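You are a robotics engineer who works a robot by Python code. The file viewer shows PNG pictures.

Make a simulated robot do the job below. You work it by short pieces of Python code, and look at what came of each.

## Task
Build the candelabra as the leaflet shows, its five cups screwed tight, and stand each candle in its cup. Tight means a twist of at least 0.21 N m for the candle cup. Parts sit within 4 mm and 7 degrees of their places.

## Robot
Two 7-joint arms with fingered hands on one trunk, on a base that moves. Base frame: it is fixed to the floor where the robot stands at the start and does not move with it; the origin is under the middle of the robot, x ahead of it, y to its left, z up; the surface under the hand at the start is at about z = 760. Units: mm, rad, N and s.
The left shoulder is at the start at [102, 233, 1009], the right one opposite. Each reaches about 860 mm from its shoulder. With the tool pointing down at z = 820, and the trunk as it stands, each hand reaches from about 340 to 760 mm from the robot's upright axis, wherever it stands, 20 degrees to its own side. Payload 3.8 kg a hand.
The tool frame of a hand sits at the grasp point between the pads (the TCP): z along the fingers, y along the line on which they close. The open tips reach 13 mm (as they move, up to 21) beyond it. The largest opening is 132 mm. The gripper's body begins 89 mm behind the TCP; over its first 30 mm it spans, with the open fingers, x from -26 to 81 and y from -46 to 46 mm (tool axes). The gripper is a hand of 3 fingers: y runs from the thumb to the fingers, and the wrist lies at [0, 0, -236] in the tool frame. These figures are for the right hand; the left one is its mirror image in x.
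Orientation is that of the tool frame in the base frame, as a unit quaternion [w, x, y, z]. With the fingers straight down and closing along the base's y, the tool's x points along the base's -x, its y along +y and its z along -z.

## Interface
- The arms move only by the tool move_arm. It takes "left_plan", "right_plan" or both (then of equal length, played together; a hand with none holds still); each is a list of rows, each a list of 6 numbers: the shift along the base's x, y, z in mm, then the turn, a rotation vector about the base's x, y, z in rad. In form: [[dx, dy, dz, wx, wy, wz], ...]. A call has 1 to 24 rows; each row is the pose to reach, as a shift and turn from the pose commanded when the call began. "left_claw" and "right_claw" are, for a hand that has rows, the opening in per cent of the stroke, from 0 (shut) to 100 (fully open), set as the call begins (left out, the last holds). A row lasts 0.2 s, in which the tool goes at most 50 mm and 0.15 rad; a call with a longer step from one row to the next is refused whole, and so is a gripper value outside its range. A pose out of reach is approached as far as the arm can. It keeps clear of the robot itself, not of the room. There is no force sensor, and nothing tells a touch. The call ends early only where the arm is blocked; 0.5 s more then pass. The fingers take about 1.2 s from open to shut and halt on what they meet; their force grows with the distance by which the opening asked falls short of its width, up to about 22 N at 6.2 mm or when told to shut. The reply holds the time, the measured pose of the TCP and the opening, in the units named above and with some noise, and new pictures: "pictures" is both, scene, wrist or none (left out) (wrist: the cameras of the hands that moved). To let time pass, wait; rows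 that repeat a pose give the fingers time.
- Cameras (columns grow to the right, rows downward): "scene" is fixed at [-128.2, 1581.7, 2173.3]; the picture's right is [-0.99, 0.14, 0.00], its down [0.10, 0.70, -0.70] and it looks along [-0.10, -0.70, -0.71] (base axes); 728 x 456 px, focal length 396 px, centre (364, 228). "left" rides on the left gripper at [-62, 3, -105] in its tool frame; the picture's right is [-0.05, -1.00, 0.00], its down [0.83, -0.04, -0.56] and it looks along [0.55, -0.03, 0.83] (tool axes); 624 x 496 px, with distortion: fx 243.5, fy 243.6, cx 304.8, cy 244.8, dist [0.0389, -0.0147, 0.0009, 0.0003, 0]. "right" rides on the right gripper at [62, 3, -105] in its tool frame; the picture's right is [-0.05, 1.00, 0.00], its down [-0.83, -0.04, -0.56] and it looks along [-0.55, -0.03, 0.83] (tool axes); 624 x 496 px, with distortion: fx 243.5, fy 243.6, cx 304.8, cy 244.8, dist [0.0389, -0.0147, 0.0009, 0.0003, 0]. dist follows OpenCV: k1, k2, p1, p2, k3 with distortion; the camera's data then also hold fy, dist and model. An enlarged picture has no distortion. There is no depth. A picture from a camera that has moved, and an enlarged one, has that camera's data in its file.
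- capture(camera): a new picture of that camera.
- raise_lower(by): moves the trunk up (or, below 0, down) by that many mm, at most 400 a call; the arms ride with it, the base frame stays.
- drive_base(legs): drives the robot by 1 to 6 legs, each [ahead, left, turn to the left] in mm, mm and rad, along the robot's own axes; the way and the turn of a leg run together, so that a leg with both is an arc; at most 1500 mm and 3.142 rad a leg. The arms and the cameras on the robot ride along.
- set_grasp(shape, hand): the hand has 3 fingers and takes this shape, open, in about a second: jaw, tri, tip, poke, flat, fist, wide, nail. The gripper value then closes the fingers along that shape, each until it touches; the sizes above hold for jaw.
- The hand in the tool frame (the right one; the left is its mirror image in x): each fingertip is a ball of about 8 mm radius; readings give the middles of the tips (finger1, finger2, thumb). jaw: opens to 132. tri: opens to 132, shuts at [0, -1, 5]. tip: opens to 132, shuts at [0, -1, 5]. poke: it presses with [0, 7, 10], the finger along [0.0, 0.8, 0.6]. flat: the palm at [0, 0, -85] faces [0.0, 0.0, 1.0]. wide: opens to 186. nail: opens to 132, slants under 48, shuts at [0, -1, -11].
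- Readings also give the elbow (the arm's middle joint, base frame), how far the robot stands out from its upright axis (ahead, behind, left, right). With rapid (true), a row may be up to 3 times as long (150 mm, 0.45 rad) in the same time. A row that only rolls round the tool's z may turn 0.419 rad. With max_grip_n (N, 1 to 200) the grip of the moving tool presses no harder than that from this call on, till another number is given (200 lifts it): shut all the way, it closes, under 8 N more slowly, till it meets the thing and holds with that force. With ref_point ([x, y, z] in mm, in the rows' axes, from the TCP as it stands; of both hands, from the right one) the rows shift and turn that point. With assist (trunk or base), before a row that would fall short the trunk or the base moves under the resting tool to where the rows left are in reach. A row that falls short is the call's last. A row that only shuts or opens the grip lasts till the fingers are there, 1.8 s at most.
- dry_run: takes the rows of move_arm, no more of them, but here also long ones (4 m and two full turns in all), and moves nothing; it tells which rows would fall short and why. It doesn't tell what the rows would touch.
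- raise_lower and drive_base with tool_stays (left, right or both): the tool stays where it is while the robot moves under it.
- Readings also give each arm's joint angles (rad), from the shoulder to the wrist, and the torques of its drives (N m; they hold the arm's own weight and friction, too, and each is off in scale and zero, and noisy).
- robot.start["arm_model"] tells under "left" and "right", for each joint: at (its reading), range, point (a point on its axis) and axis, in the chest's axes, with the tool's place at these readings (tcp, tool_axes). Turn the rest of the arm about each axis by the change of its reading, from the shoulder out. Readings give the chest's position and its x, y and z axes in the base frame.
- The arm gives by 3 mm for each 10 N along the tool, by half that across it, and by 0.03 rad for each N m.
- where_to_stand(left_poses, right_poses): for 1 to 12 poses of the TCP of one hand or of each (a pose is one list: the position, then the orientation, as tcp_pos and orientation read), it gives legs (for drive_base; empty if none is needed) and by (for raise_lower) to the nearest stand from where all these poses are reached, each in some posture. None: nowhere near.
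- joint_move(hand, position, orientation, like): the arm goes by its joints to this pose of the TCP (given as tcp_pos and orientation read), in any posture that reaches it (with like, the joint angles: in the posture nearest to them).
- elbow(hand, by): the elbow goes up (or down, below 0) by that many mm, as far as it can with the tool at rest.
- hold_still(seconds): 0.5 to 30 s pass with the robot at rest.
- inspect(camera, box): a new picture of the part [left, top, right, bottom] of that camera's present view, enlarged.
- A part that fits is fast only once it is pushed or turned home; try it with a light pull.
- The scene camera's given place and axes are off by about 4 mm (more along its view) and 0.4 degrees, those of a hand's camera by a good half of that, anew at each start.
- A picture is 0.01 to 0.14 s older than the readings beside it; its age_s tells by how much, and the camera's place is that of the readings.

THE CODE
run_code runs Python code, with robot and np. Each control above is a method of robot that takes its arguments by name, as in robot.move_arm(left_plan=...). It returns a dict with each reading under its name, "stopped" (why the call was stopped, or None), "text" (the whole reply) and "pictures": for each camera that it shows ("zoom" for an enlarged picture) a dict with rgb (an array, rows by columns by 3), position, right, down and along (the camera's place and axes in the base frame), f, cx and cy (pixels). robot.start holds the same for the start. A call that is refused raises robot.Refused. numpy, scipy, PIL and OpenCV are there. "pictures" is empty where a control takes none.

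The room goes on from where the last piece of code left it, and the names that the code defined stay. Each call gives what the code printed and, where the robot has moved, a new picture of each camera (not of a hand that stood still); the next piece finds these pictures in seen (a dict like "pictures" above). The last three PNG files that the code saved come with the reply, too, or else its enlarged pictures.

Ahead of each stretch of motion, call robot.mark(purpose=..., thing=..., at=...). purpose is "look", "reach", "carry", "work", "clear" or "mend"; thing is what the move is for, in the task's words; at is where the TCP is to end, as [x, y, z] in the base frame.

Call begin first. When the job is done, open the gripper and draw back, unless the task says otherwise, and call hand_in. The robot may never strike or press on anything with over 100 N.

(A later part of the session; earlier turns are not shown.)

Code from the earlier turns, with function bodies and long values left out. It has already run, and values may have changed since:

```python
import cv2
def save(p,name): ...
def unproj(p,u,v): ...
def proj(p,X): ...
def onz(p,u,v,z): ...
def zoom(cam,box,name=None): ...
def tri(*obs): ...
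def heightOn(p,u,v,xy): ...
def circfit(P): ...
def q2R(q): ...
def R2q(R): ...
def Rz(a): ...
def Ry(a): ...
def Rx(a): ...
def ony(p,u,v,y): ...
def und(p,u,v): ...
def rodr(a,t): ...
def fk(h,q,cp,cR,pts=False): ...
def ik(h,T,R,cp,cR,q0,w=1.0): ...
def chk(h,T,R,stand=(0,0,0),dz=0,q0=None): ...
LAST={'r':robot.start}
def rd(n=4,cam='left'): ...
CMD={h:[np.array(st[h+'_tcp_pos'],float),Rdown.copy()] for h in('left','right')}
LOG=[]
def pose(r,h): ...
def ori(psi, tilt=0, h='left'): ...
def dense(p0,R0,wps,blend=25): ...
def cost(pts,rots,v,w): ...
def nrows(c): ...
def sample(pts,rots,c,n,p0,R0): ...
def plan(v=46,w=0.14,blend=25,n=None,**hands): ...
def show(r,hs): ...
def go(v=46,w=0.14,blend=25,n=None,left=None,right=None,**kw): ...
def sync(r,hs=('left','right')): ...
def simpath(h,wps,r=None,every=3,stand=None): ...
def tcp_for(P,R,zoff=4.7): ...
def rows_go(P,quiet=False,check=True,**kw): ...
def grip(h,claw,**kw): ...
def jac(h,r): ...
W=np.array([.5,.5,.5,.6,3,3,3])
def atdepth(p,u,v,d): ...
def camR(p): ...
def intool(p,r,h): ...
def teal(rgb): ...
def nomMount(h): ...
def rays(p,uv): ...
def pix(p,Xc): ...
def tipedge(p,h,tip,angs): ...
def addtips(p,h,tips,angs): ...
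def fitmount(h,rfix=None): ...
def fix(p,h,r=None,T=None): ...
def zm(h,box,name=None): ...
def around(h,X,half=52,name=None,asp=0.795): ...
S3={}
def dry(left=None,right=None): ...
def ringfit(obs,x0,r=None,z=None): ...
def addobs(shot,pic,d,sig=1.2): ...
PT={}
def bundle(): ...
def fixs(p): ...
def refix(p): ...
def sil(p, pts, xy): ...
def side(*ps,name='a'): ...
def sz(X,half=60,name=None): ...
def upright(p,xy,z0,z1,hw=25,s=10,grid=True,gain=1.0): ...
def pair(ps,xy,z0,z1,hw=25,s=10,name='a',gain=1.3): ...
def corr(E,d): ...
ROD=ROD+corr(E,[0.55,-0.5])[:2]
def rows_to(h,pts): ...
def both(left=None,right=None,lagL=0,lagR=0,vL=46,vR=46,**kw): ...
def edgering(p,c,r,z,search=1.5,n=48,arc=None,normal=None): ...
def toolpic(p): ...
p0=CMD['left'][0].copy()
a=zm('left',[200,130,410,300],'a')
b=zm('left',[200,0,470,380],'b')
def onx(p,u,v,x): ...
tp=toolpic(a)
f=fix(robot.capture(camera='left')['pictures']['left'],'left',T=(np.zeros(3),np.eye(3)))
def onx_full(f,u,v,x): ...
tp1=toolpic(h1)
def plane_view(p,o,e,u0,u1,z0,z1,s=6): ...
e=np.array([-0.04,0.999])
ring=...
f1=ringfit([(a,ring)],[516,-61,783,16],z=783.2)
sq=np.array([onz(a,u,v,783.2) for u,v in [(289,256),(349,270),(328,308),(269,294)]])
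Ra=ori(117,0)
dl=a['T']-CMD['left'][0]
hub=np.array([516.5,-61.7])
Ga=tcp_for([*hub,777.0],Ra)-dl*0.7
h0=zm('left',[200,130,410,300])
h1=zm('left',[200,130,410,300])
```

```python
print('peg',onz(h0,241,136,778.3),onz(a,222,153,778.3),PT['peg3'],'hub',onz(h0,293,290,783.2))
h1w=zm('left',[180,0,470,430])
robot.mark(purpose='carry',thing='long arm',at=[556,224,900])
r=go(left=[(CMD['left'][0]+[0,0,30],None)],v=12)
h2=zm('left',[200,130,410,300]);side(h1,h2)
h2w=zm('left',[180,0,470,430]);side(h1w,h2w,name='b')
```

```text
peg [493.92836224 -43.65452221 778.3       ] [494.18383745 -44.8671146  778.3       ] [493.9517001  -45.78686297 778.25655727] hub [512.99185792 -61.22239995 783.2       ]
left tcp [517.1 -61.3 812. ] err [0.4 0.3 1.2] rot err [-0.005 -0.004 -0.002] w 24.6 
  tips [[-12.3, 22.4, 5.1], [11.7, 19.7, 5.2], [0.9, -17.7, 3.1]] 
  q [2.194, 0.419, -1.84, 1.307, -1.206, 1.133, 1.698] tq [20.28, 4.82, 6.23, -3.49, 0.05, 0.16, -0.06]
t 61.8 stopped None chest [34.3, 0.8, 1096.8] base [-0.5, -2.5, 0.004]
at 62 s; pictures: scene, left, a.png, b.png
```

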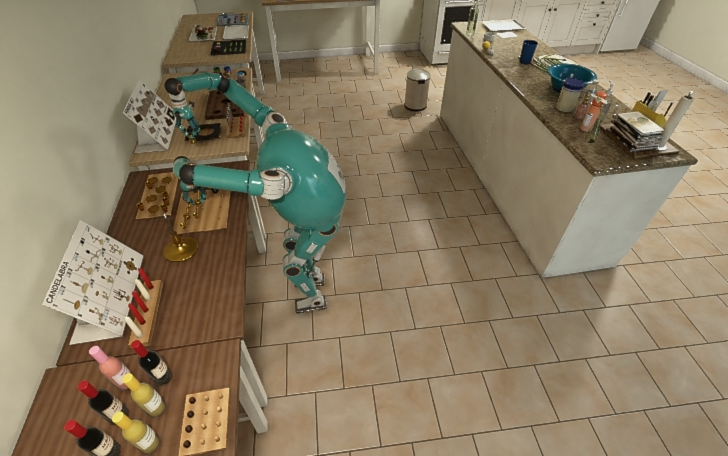

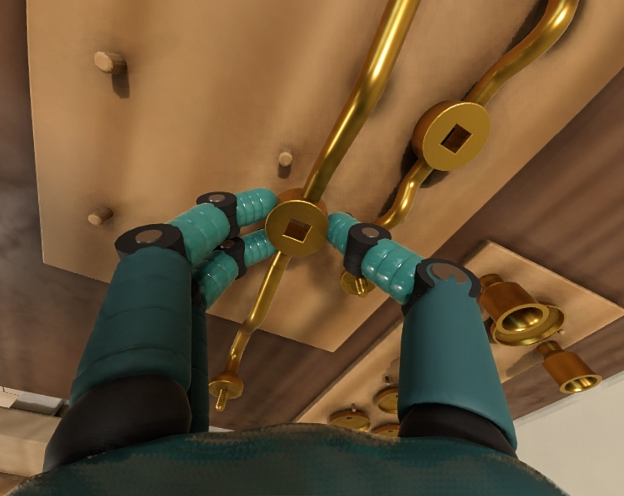

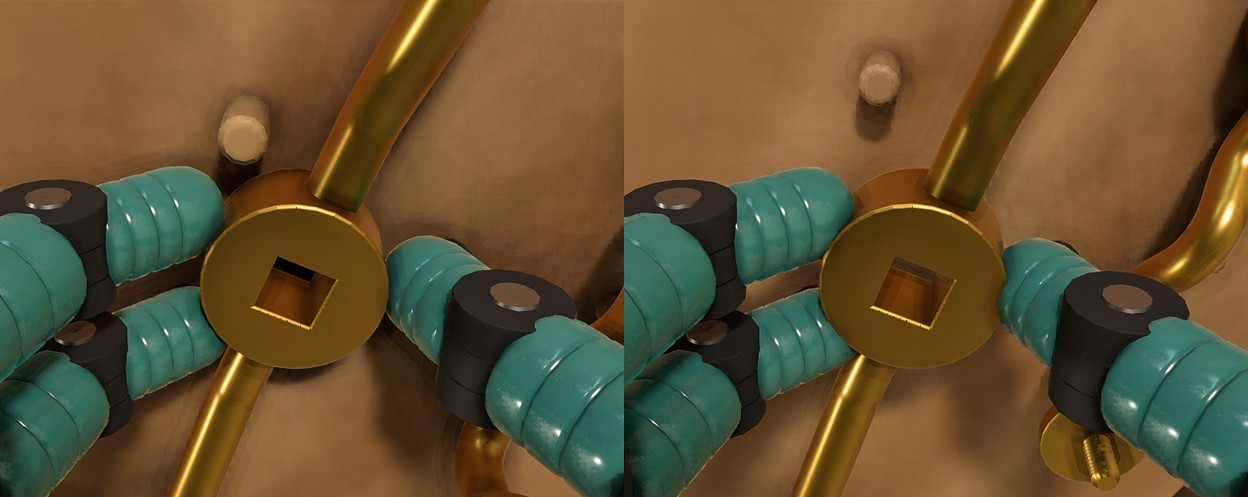

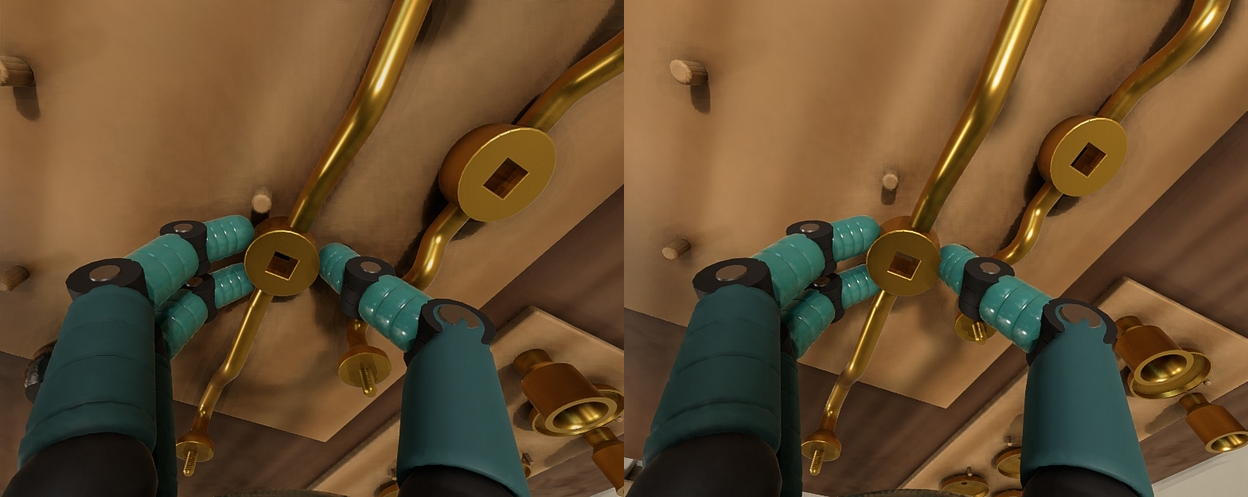

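```python
tp=toolpic(h2)
ring=[(195,285),(208,245),(245,215),(290,205),(335,215),(368,245),(245,356),(290,368),(335,358),(367,328),(207,325)]
f1=ringfit([(tp,ring)],[-1,4,-1.5,16],r=16);print(f1)
zt=f1[0][2]
sq=np.array([onz(tp,u,v,zt) for u,v in [(270,257),(331,278),(307,329),(246,307)]]);print(sq.mean(0).round(2))
for i in range(4):
    d=sq[(i+1)%4]-sq[i];print(np.linalg.norm(d).round(2),np.degrees(np.arctan2(d[1],d[0])).round(1))
tw=toolpic(h2w);X=onz(tw,191,473,zt-30.4);print(X,np.linalg.norm(X[:2]-sq.mean(0)[:2]),np.degrees(np.arctan2(*(X-sq.mean(0))[1::-1])))
hubT=np.r_[sq.mean(0)[:2],zt]   # hub top centre in the tool frame
```

```text
(array([-0.02,  3.2 ,  0.05, 16.  ]), 1.9)
[0.28 3.23 0.05]
10.98 -71.5
11.15 18.8
11.56 110.5
10.76 -158.2
[122.55435229  49.35871331 -30.35      ] 130.69153116509983 20.670323195903208
at 62 s; pictures: none, as the robot has not moved
```

```python
Rp_=ori(164,0)
Gp=np.r_[ROD,0]-Rp_@np.r_[hubT[:2],0];Gp[2]=991.5+8+17
wl=[([519,-15,900],ori(124)),([528,85,1022],ori(147)),(Gp+[0,-20,4],Rp_),(Gp,Rp_)]
dry(left=wl+[(Gp-[0,0,100],None),(Gp-[0,0,130],ori(164,20))])
r=go(left=wl,v=40)
a=zm('left',[225,130,385,300],'a');b=around('right',[*ROD,1000],52,'b')
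S3['armR']=around('right',[*ROD,1010],130,'c');print(a['T']-Gp)
```

```text
14 rows: ['every row is in reach']
left tcp [ 556.6  227.9 1016.6] err [0.1 0.5 0.1] rot err [-0.    -0.002  0.   ] w 24.4 
  tips [[-12.0, 21.4, 4.3], [11.7, 19.7, 5.2], [0.9, -17.7, 3.1]] 
  q [2.473, 1.164, -1.923, 1.485, -1.045, 1.459, 1.983] tq [17.8, 0.09, 6.83, -4.15, 0.1, 0.14, 0.0]
t 64.6 stopped None chest [33.3, -0.7, 1100.3] base [-0.5, -2.5, 0.004]
[ 0.33603896  0.59880118 -0.0004512 ]
at 65 s; pictures: scene, left, a.png, b.png, c.png
```

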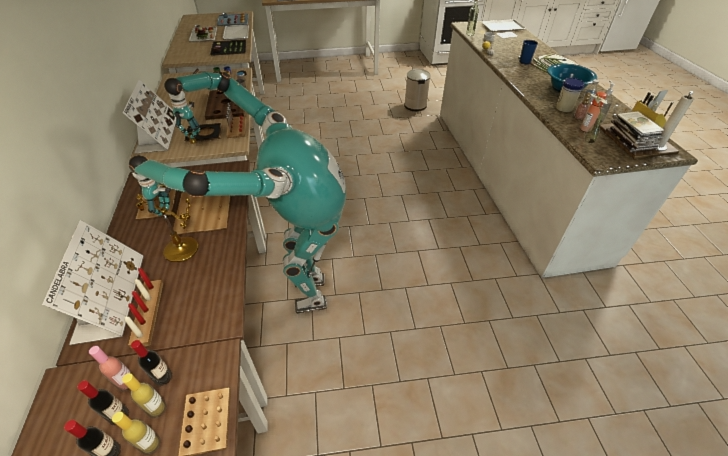

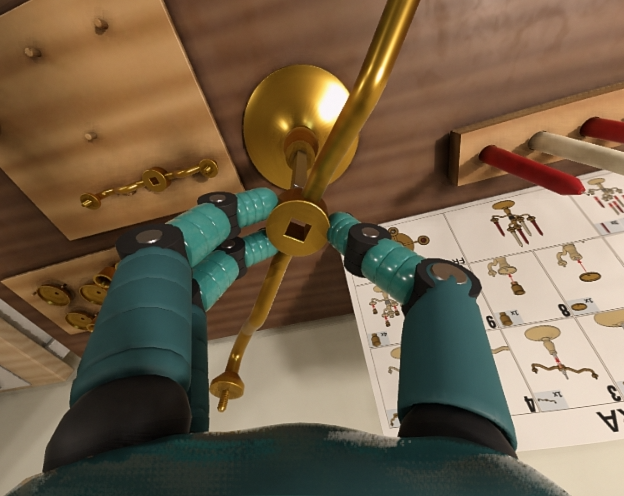

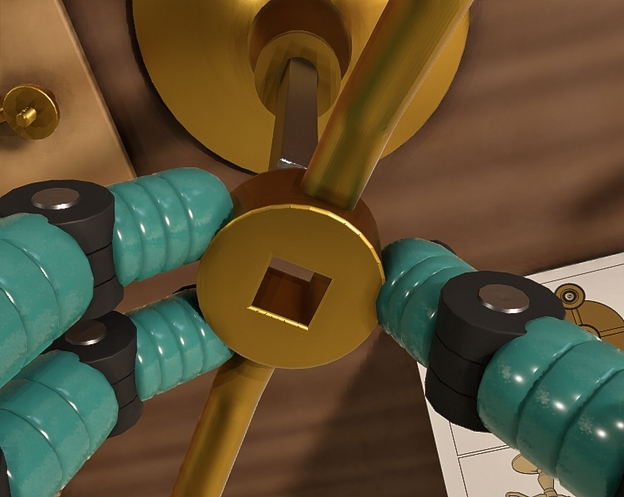

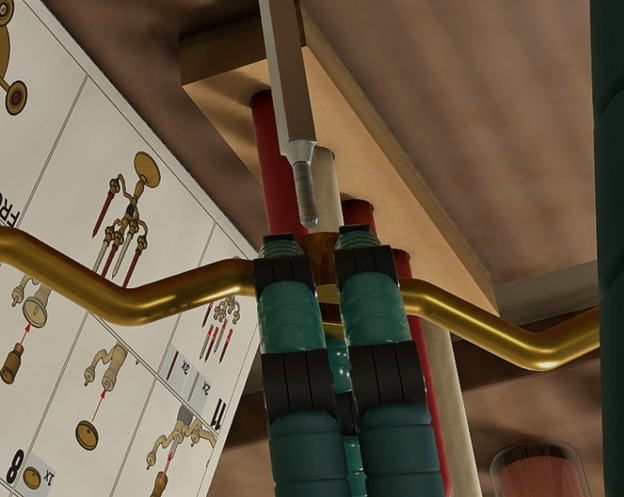

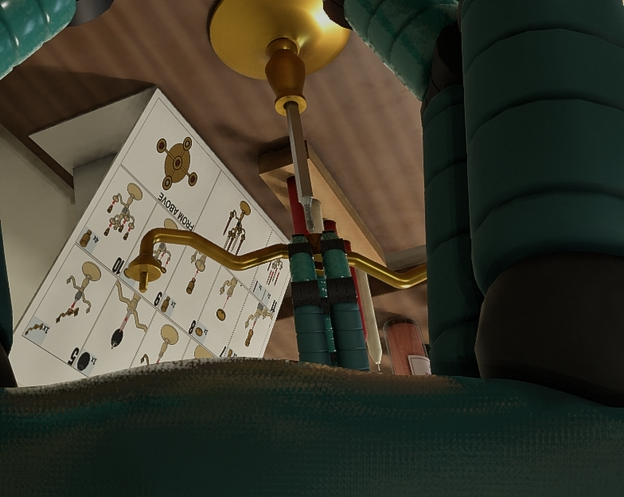

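```python
a=zm('left',[245,110,365,280]);b=around('right',[*ROD,1000],60);s=sz([*ROD,1005],40)
E=pair([a,b,s],ROD,930,1050,25,7)
e=np.array([np.cos(np.radians(144)),np.sin(np.radians(144))])
s2=sz([*ROD,1005],60)
save(np.vstack([plane_view(S3['armR'],ROD,-e,-150,150,960,1060,4),plane_view(b,ROD,-e,-150,150,960,1060,4),plane_view(s2,ROD,-e,-150,150,960,1060,4)]),'b.png')
```

```text
centres at px [175, 526, 877] right dirs [[-0.3, -0.95], [0.97, -0.26], [-0.89, -0.45]]
at 65 s; pictures: a.png, b.png
```

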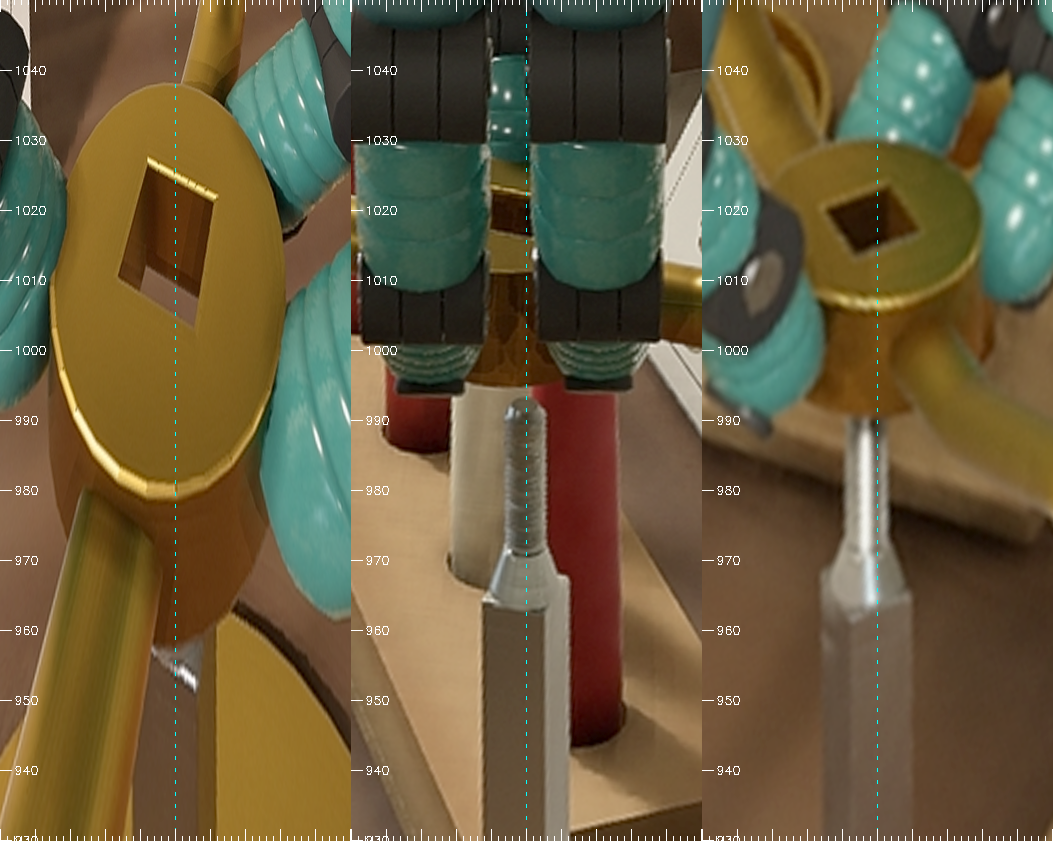

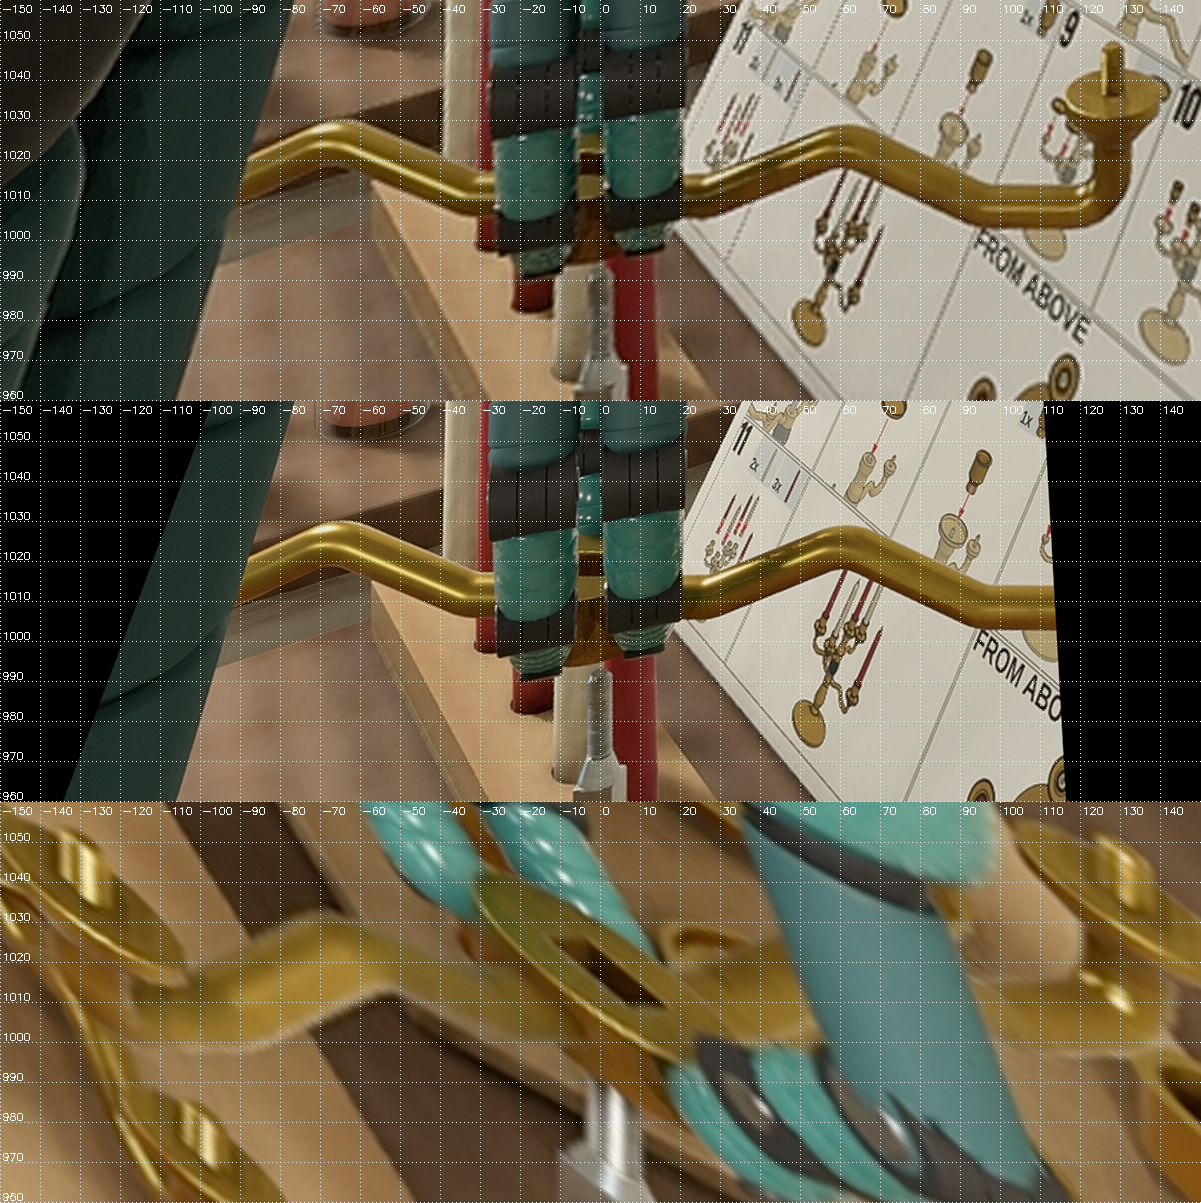

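```python
def force(h,r1,r0):
    dt=np.array(r1[h+'_joint torques'])-np.array(r0[h+'_joint torques']);J=jac(h,r1)
    return np.linalg.lstsq(J[:3].T*W[:,None],dt*W,rcond=None)[0].round(1)
tq0=LAST['r'];p0=CMD['left'][0]+[1.8,-1.6,0]
r=rows_go(rows_to('left',[p0-[0,0,d] for d in (3,12,22,30,35,40,45,50)]))
print(force('left',r,tq0))
a=zm('left',[225,130,385,300],'b');b=around('right',[*ROD,970],60)
E=pair([a,b],ROD,910,1010,25,7)
```

```text
left tcp [557.5 226.6 966.8] err [-0.8  0.8  0.3] rot err [-0.    -0.002  0.   ] w 24.4 
  tips [[-12.0, 21.4, 4.3], [11.7, 19.7, 5.2], [0.9, -17.7, 3.1]] 
  q [2.393, 1.157, -1.937, 1.538, -1.094, 1.354, 2.014] tq [18.31, 1.13, 6.61, -3.71, 0.0, 0.06, 0.01]
t 66.5 stopped None chest [33.4, -0.6, 1100.3] base [-0.5, -2.5, 0.004]
[0.4 0.2 0.4]
centres at px [175, 526] right dirs [[-0.28, -0.96], [0.97, -0.26]]
at 67 s; pictures: scene, left, b.png, a.png
```

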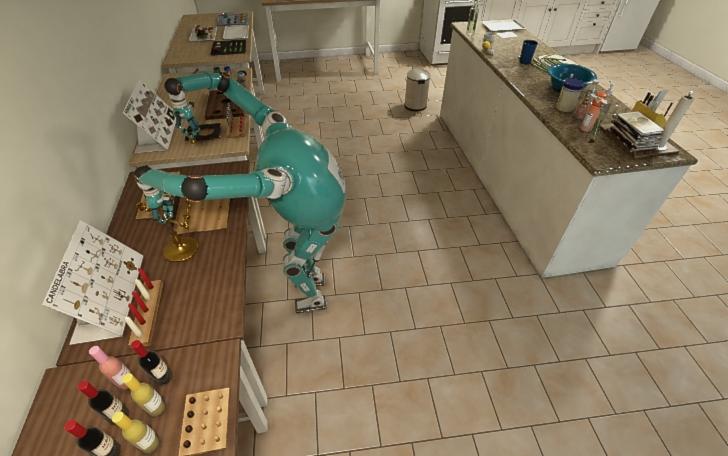

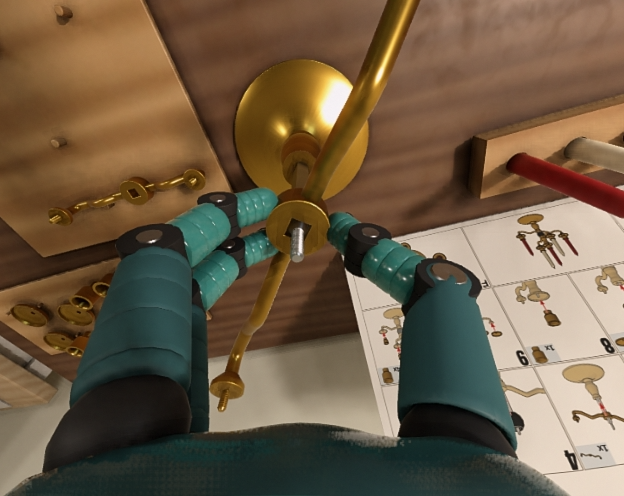

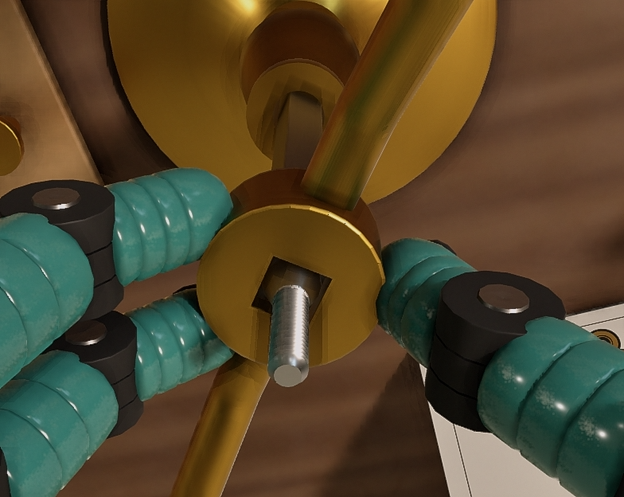

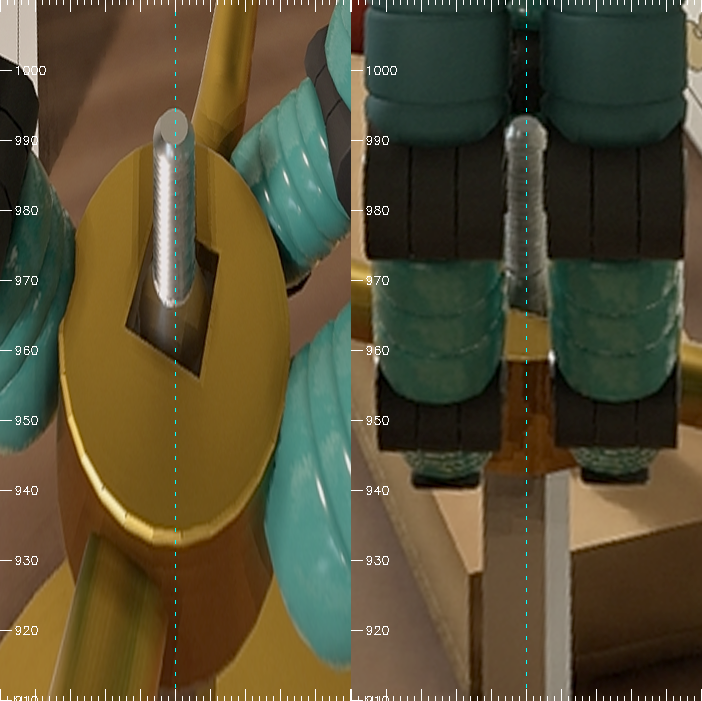

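```python
P0=CMD['left'][0]+CMD['left'][1][:,2]*4.7
def at(z,tl): 
    R=ori(164,tl);return (tcp_for([P0[0],P0[1],z],R),R)
r=go(left=[at(925,0),at(912,20)],v=20,w=0.09,blend=4,left_claw=0,max_grip_n=7)
print(force('left',r,tq0))
a=zm('left',[200,130,410,430],'b');b=around('right',[*ROD,950],70)
E=pair([b],ROD,850,1030,70,4)
```

```text
left tcp [554.8 225.4 917. ] err [-2.  -0.8  0.6] rot err [-0.001  0.002 -0.004] w 23.9 
  tips [[-11.8, 21.4, 3.8], [11.7, 19.7, 5.2], [0.4, -19.9, 5.3]] 
  q [2.384, 1.347, -2.03, 1.934, -1.494, 0.918, 2.314] tq [14.87, 0.64, 6.15, -3.03, -0.12, 0.05, -0.1]
t 68.3 stopped None chest [33.8, 1.0, 1100.1] base [-0.5, -2.5, 0.004]
[ 2.8 -0.5 -5.9]
centres at px [280] right dirs [[0.97, -0.26]]
at 68 s; pictures: scene, left, b.png, a.png
```

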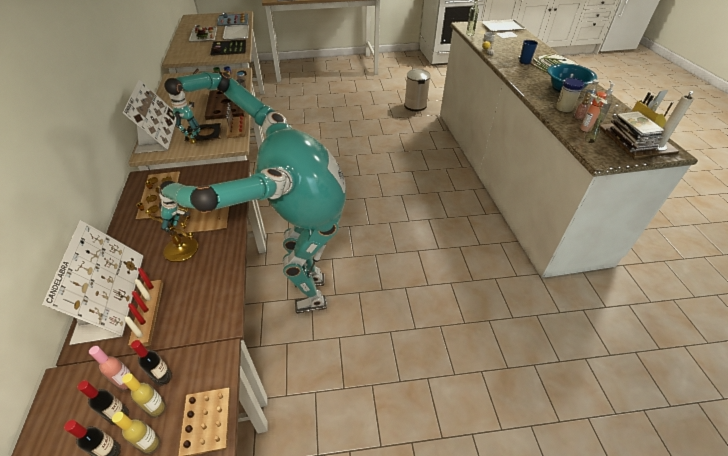

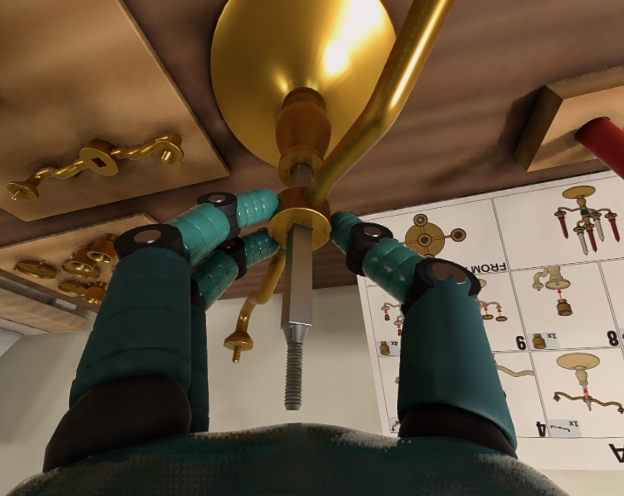

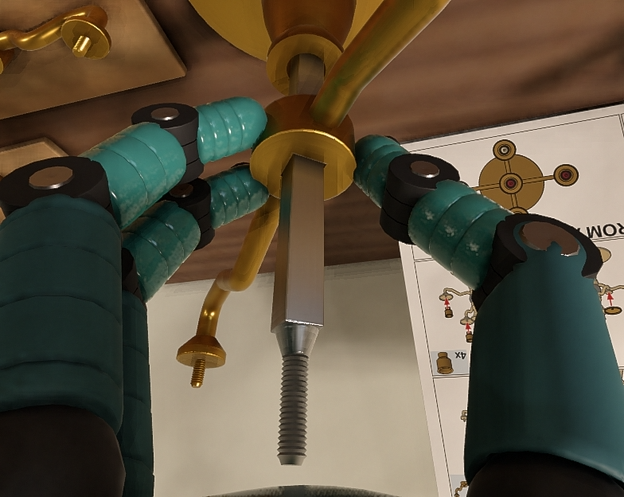

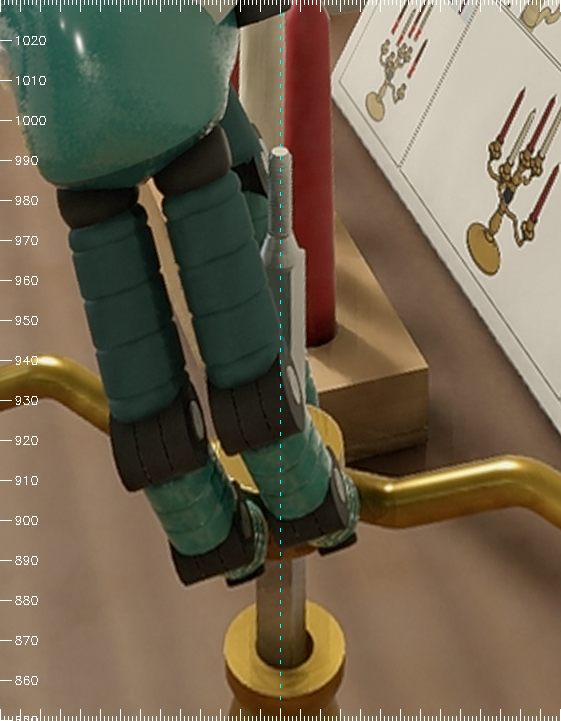

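```python
tq1=LAST['r']
r=go(left=[at(882.5,20)],v=10)
print(force('left',r,tq1))
robot.mark(purpose='clear',thing='long arm',at=[530,232,960])
r=grip('left',40,max_grip_n=200)
a=zm('left',[200,130,410,430],'b');b=around('right',[*ROD,900],90)
save(plane_view(b,ROD,-e,-150,150,830,1000,4),'a.png')
```

```text
left tcp [557.1 225.9 888. ] err [ 0.3 -0.3  1.1] rot err [-0.     0.004 -0.004] w 23.9 
  tips [[-11.8, 21.4, 3.8], [11.7, 19.7, 5.2], [0.4, -19.9, 5.3]] 
  q [2.297, 1.314, -2.042, 1.929, -1.569, 0.852, 2.361] tq [16.5, 1.49, 6.75, -3.01, -0.39, -0.28, 0.02]
t 69.6 stopped None chest [33.8, 0.7, 1103.6] base [-0.5, -2.5, 0.004]
[ 1.  -0.3  2.5]
left tcp [555.1 225.9 888. ] err [-1.7 -0.3  1.1] rot err [-0.001  0.002 -0.002] w 52.3 
  tips [[-11.8, 34.1, 5.1], [11.7, 34.4, 5.3], [-0.5, -36.6, 4.0]] 
  q [2.297, 1.316, -2.04, 1.929, -1.571, 0.85, 2.363] tq [14.69, 1.27, 6.15, -2.67, -0.17, -0.17, 0.01]
t 70.8 stopped None chest [33.5, 0.7, 1103.6] base [-0.5, -2.5, 0.004]
at 71 s; pictures: scene, left, b.png, a.png
```

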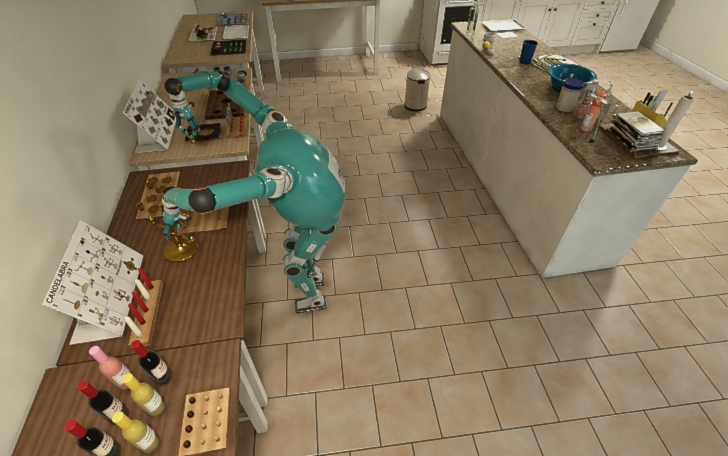

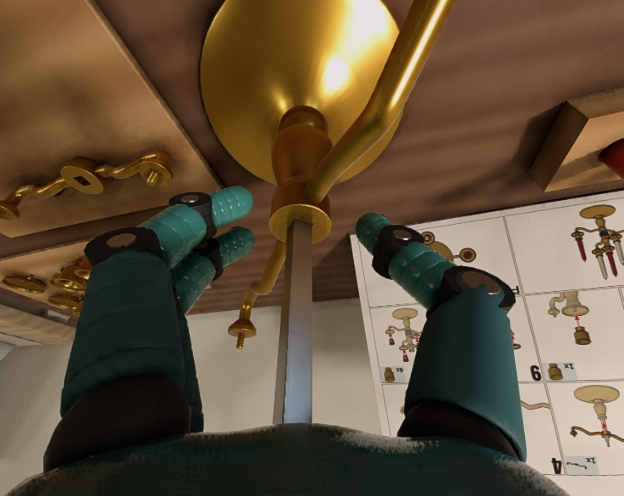

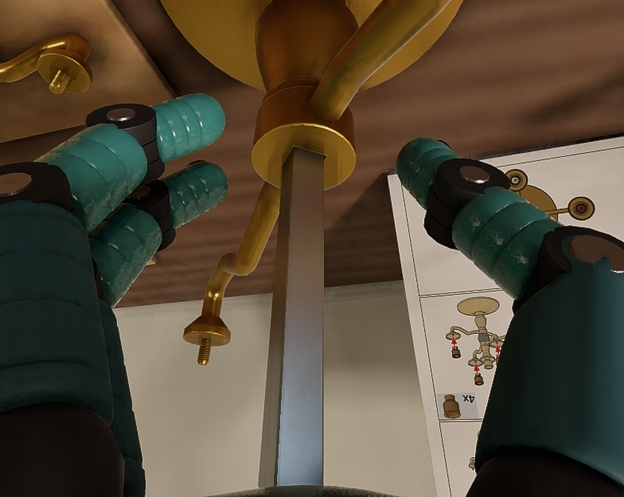

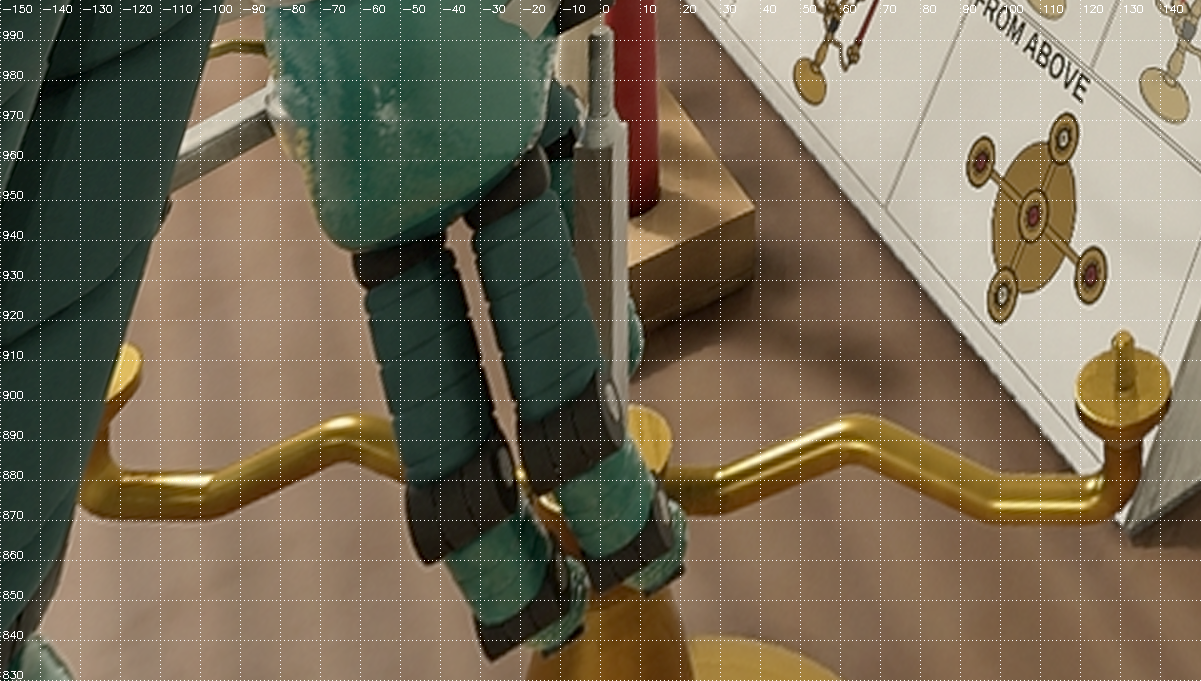

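```python
Rb=ori(130,20);Gb=tcp_for([447.1,-178.2,784.5],Rb)
robot.mark(purpose='reach',thing='black ball',at=Gb.tolist())
p0=CMD['left'][0]
wl=[(p0+[-32,9,72],None),([490,170,950],ori(152,20)),([440,-70,850],Rb),(Gb-Rb[:,2]*42,Rb)]
r=go(left=wl,left_claw=48)
a=around('left',[447.1,-178.2,787],70,'a');print(a['T']-CMD['left'][0])
```

```text
left tcp [ 434.7 -167.   830.1] err [-2.1 -1.   1.7] rot err [-0.    -0.001  0.003] w 62.5 
  tips [[-12.2, 39.0, 5.9], [11.8, 39.2, 5.0], [-0.3, -39.2, 4.3]] 
  q [2.302, 0.34, -1.836, 1.676, -1.63, 0.81, 2.592] tq [17.43, 5.76, 5.87, -2.4, -0.3, -0.2, 0.01]
t 73.8 stopped None chest [32.7, -0.1, 1103.0] base [-0.5, -2.5, 0.004]
[-1.86307216 -0.6037561   0.8367795 ]
at 74 s; pictures: scene, left, a.png
```

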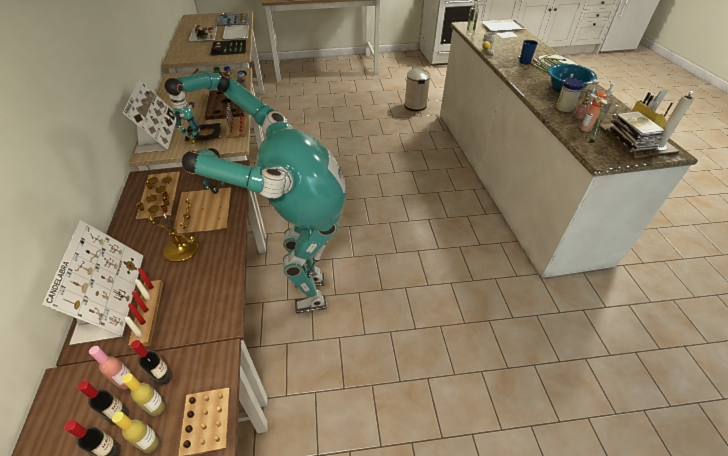

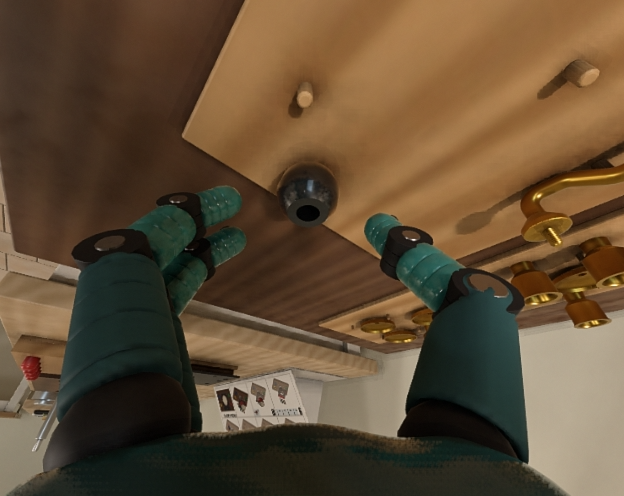

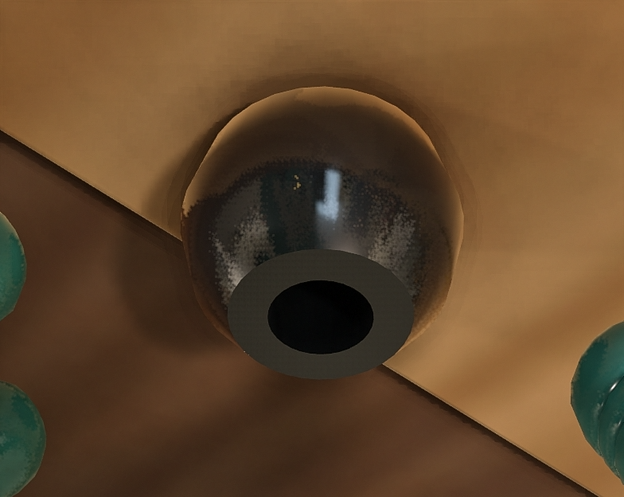

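```python
ring=[(228,315),(240,282),(275,257),(321,249),(368,257),(402,283),(415,316),(402,350),(368,372),(321,379),(273,371),(240,348)]
hole=[(268,317),(283,291),(321,280),(359,291),(374,317),(359,343),(321,354),(283,343)]
f1=ringfit([(a,ring)],[447,-178,801.5,13],z=801.5);print(f1,ringfit([(a,hole)],[447,-178,801.5,7.4],r=7.4))
print(sil(a,[(181,220),(464,215),(190,170),(450,160)],f1[0][:2]))
dl=a['T']-CMD['left'][0]
bias=np.array([np.cos(np.radians(130)),np.sin(np.radians(130)),0])*1.0
Gb=tcp_for([*f1[0][:2],783.6],Rb)-dl*0.7+bias
r=go(left=[(Gb,Rb)],v=18)
h0=zm('left',[200,130,410,300]);print(h0['T']-Gb)
def close(h,n=2,**kw):
    r=robot.move_arm(**{h+'_plan':[[0,0,0,0,0,0]]*n,h+'_claw':0},**kw);LAST['r']=r;LOG.append(r);show(r,[h]);return r
r=close('left')
h1=zm('left',[200,130,410,300]);side(h0,h1)
```

```text
(array([ 448.13, -177.41,  801.5 ,   13.19]), 1.1) (array([ 447.34, -176.62,  802.43,    7.4 ]), 0.3)
[(np.float64(785.7), 21.1), (np.float64(784.1), 21.2), (np.float64(774.3), 20.7), (np.float64(771.0), 19.9)]
left tcp [ 447.7 -175.2  788.3] err [-0.1 -0.2  0.9] rot err [-0.    -0.001  0.003] w 62.5 
  tips [[-12.2, 39.0, 5.9], [11.8, 39.2, 5.0], [-0.3, -39.2, 4.3]] 
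  q [2.218, 0.272, -1.869, 1.569, -1.679, 0.777, 2.569] tq [17.3, 5.66, 5.58, -2.6, -0.3, -0.19, -0.04]
t 74.9 stopped None chest [32.5, -0.1, 1103.0] base [-0.5, -2.5, 0.004]
[-0.26214284  0.13458259  0.05771375]
left tcp [ 447.8 -175.1  788.4] err [ 0.  -0.1  1. ] rot err [-0.002 -0.     0.002] w 32.2 
  tips [[-11.9, 24.5, 4.4], [12.6, 24.4, 4.7], [-0.7, -24.0, 3.5]] 
  q [2.218, 0.274, -1.869, 1.571, -1.681, 0.775, 2.571] tq [18.05, 5.44, 6.13, -2.72, -0.3, -0.08, 0.0]
t 76.8 stopped None chest [32.5, -0.1, 1103.0] base [-0.5, -2.5, 0.004]
at 77 s; pictures: scene, left, a.png
```

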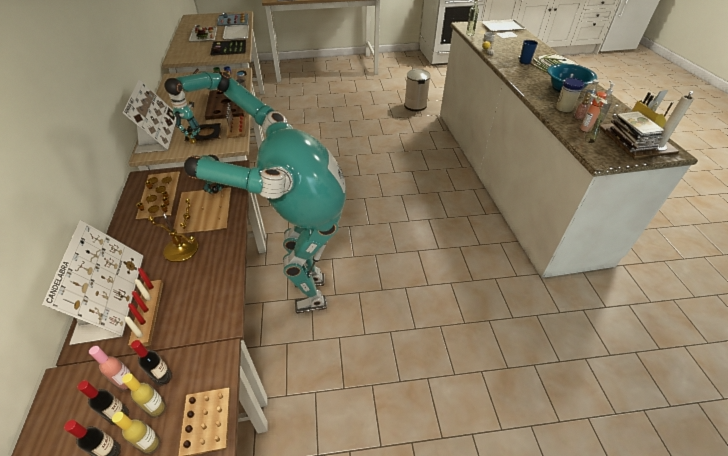

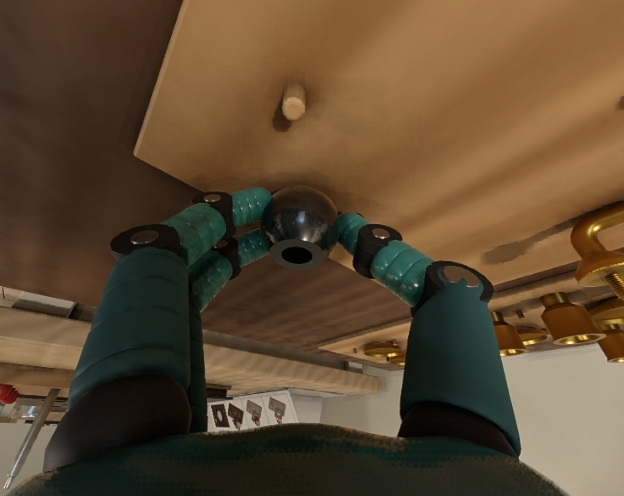

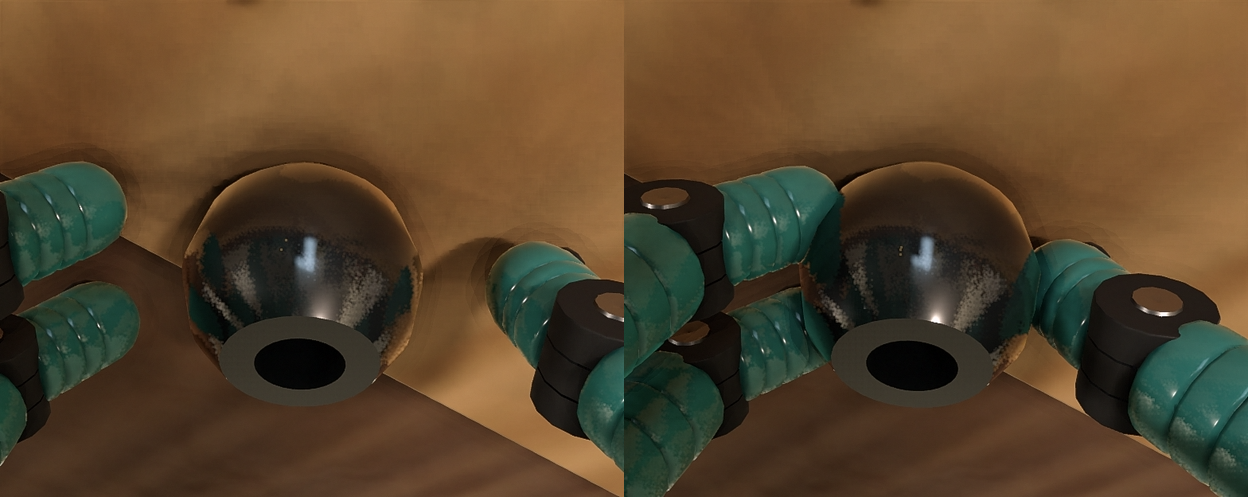

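```python
Rp_=ori(140,20);Gp=tcp_for([*ROD,991.5+9+17.6],Rp_)+Rp_[:,1]*-2.0
robot.mark(purpose='carry',thing='black ball',at=(Gp-[0,0,115]).tolist())
p0=CMD['left'][0]
r=go(left=[(p0+[0,6,30],None),([465,-40,850],None),([525,150,1030],ori(137,20)),(Gp,Rp_)],v=44)
a=zm('left',[235,100,375,300],'b');b=around('right',[*ROD,1000],55);s=sz([*ROD,1005],40)
E=pair([a,b,s],ROD,945,1050,28,7)
```

```text
left tcp [ 555.  226. 1023.] err [-1.  -0.8  0.5] rot err [-0.005  0.    -0.001] w 32.1 
  tips [[-11.9, 24.5, 4.4], [12.6, 24.4, 4.7], [0.4, -22.8, 3.2]] 
  q [2.416, 1.435, -1.806, 1.778, -1.175, 1.159, 1.641] tq [15.22, -0.99, 6.27, -3.11, -0.11, -0.31, -0.02]
t 79.9 stopped None chest [33.2, -0.0, 1101.1] base [-0.5, -2.5, 0.004]
centres at px [196, 589, 982] right dirs [[-0.63, -0.77], [0.97, -0.26], [-0.89, -0.45]]
at 80 s; pictures: scene, left, b.png, a.png
```

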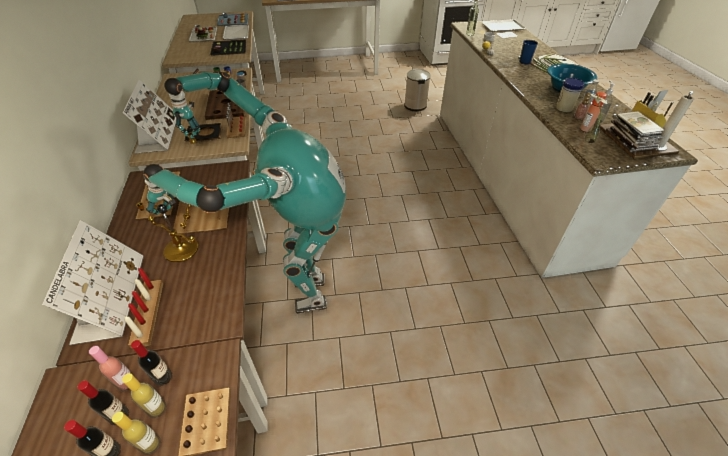

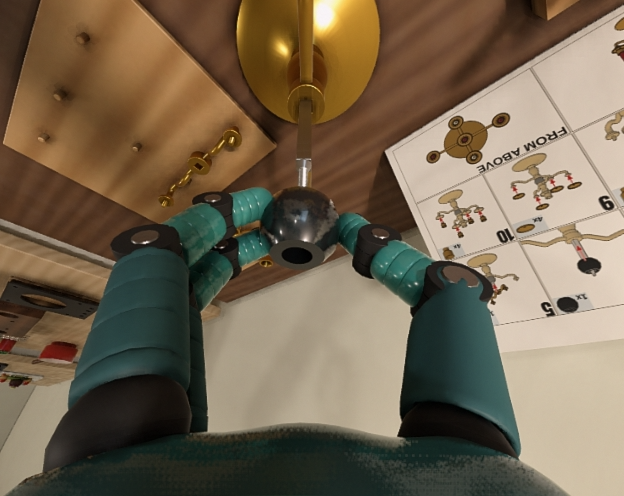

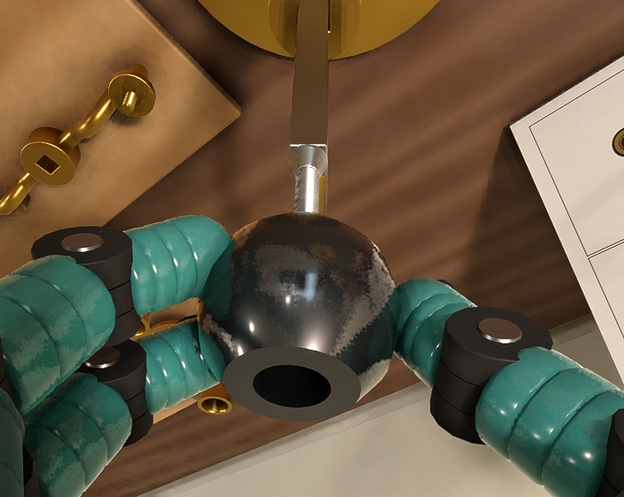

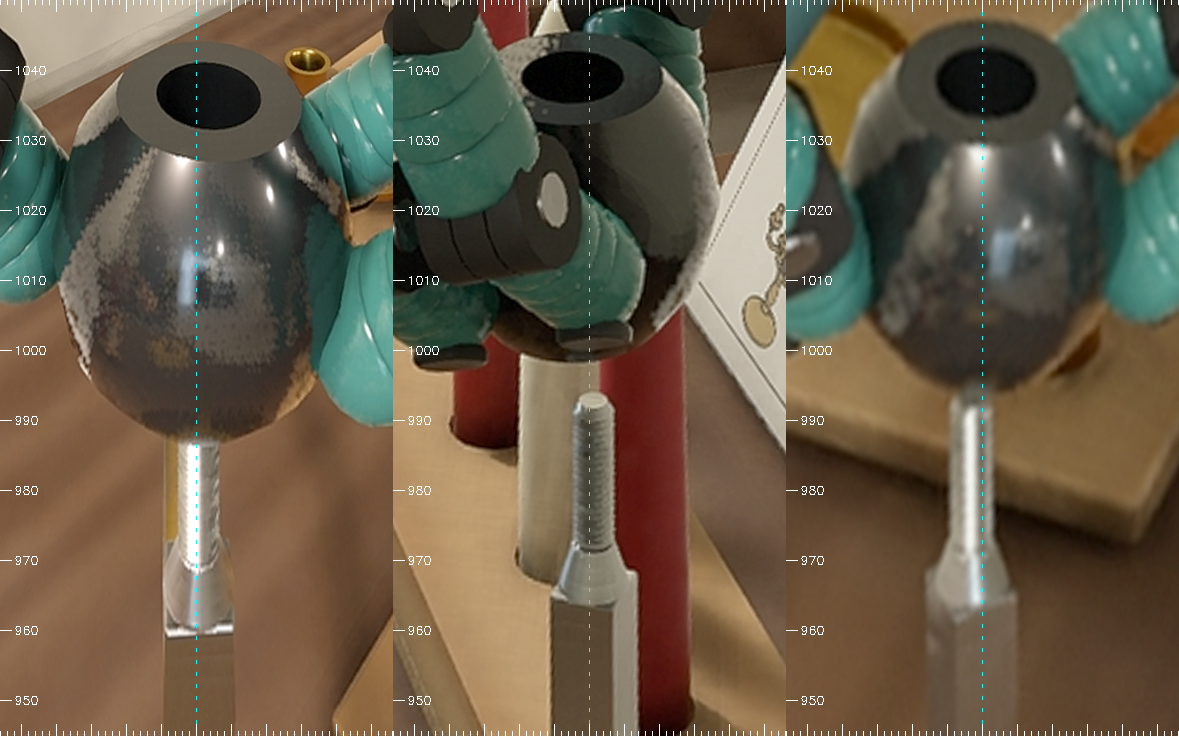

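```python
ROD=ROD+corr(E[:2],[0.35,0.7])[:2]*0.7;print(ROD)
tq0=LAST['r'];p0=CMD['left'][0]+[2.8,-1.0,0]
r=rows_go(rows_to('left',[p0-[0,0,d] for d in (3,13,24,33,41,50,65,85,102,111,116)]))
print(force('left',r,tq0))
a=zm('left',[235,130,375,300]);b=around('right',[*ROD,905],55)
E=pair([a,b],ROD,850,950,28,7)
```

```text
[556.24819788 223.5991645 ]
left tcp [558.6 225.7 906.1] err [-0.2 -0.1 -0.4] rot err [-0.004 -0.     0.001] w 31.6 
  tips [[-12.0, 23.3, 4.6], [12.8, 22.9, 5.0], [0.4, -22.8, 3.2]] 
  q [2.243, 1.384, -1.925, 1.852, -1.335, 0.878, 1.71] tq [15.51, 1.03, 6.71, -2.76, -0.25, -0.38, 0.03]
t 82.3 stopped None chest [32.9, -0.9, 1102.2] base [-0.5, -2.5, 0.004]
[0.  0.9 1.9]
centres at px [196, 589] right dirs [[-0.64, -0.77], [0.97, -0.26]]
at 82 s; pictures: scene, left, a.png
```

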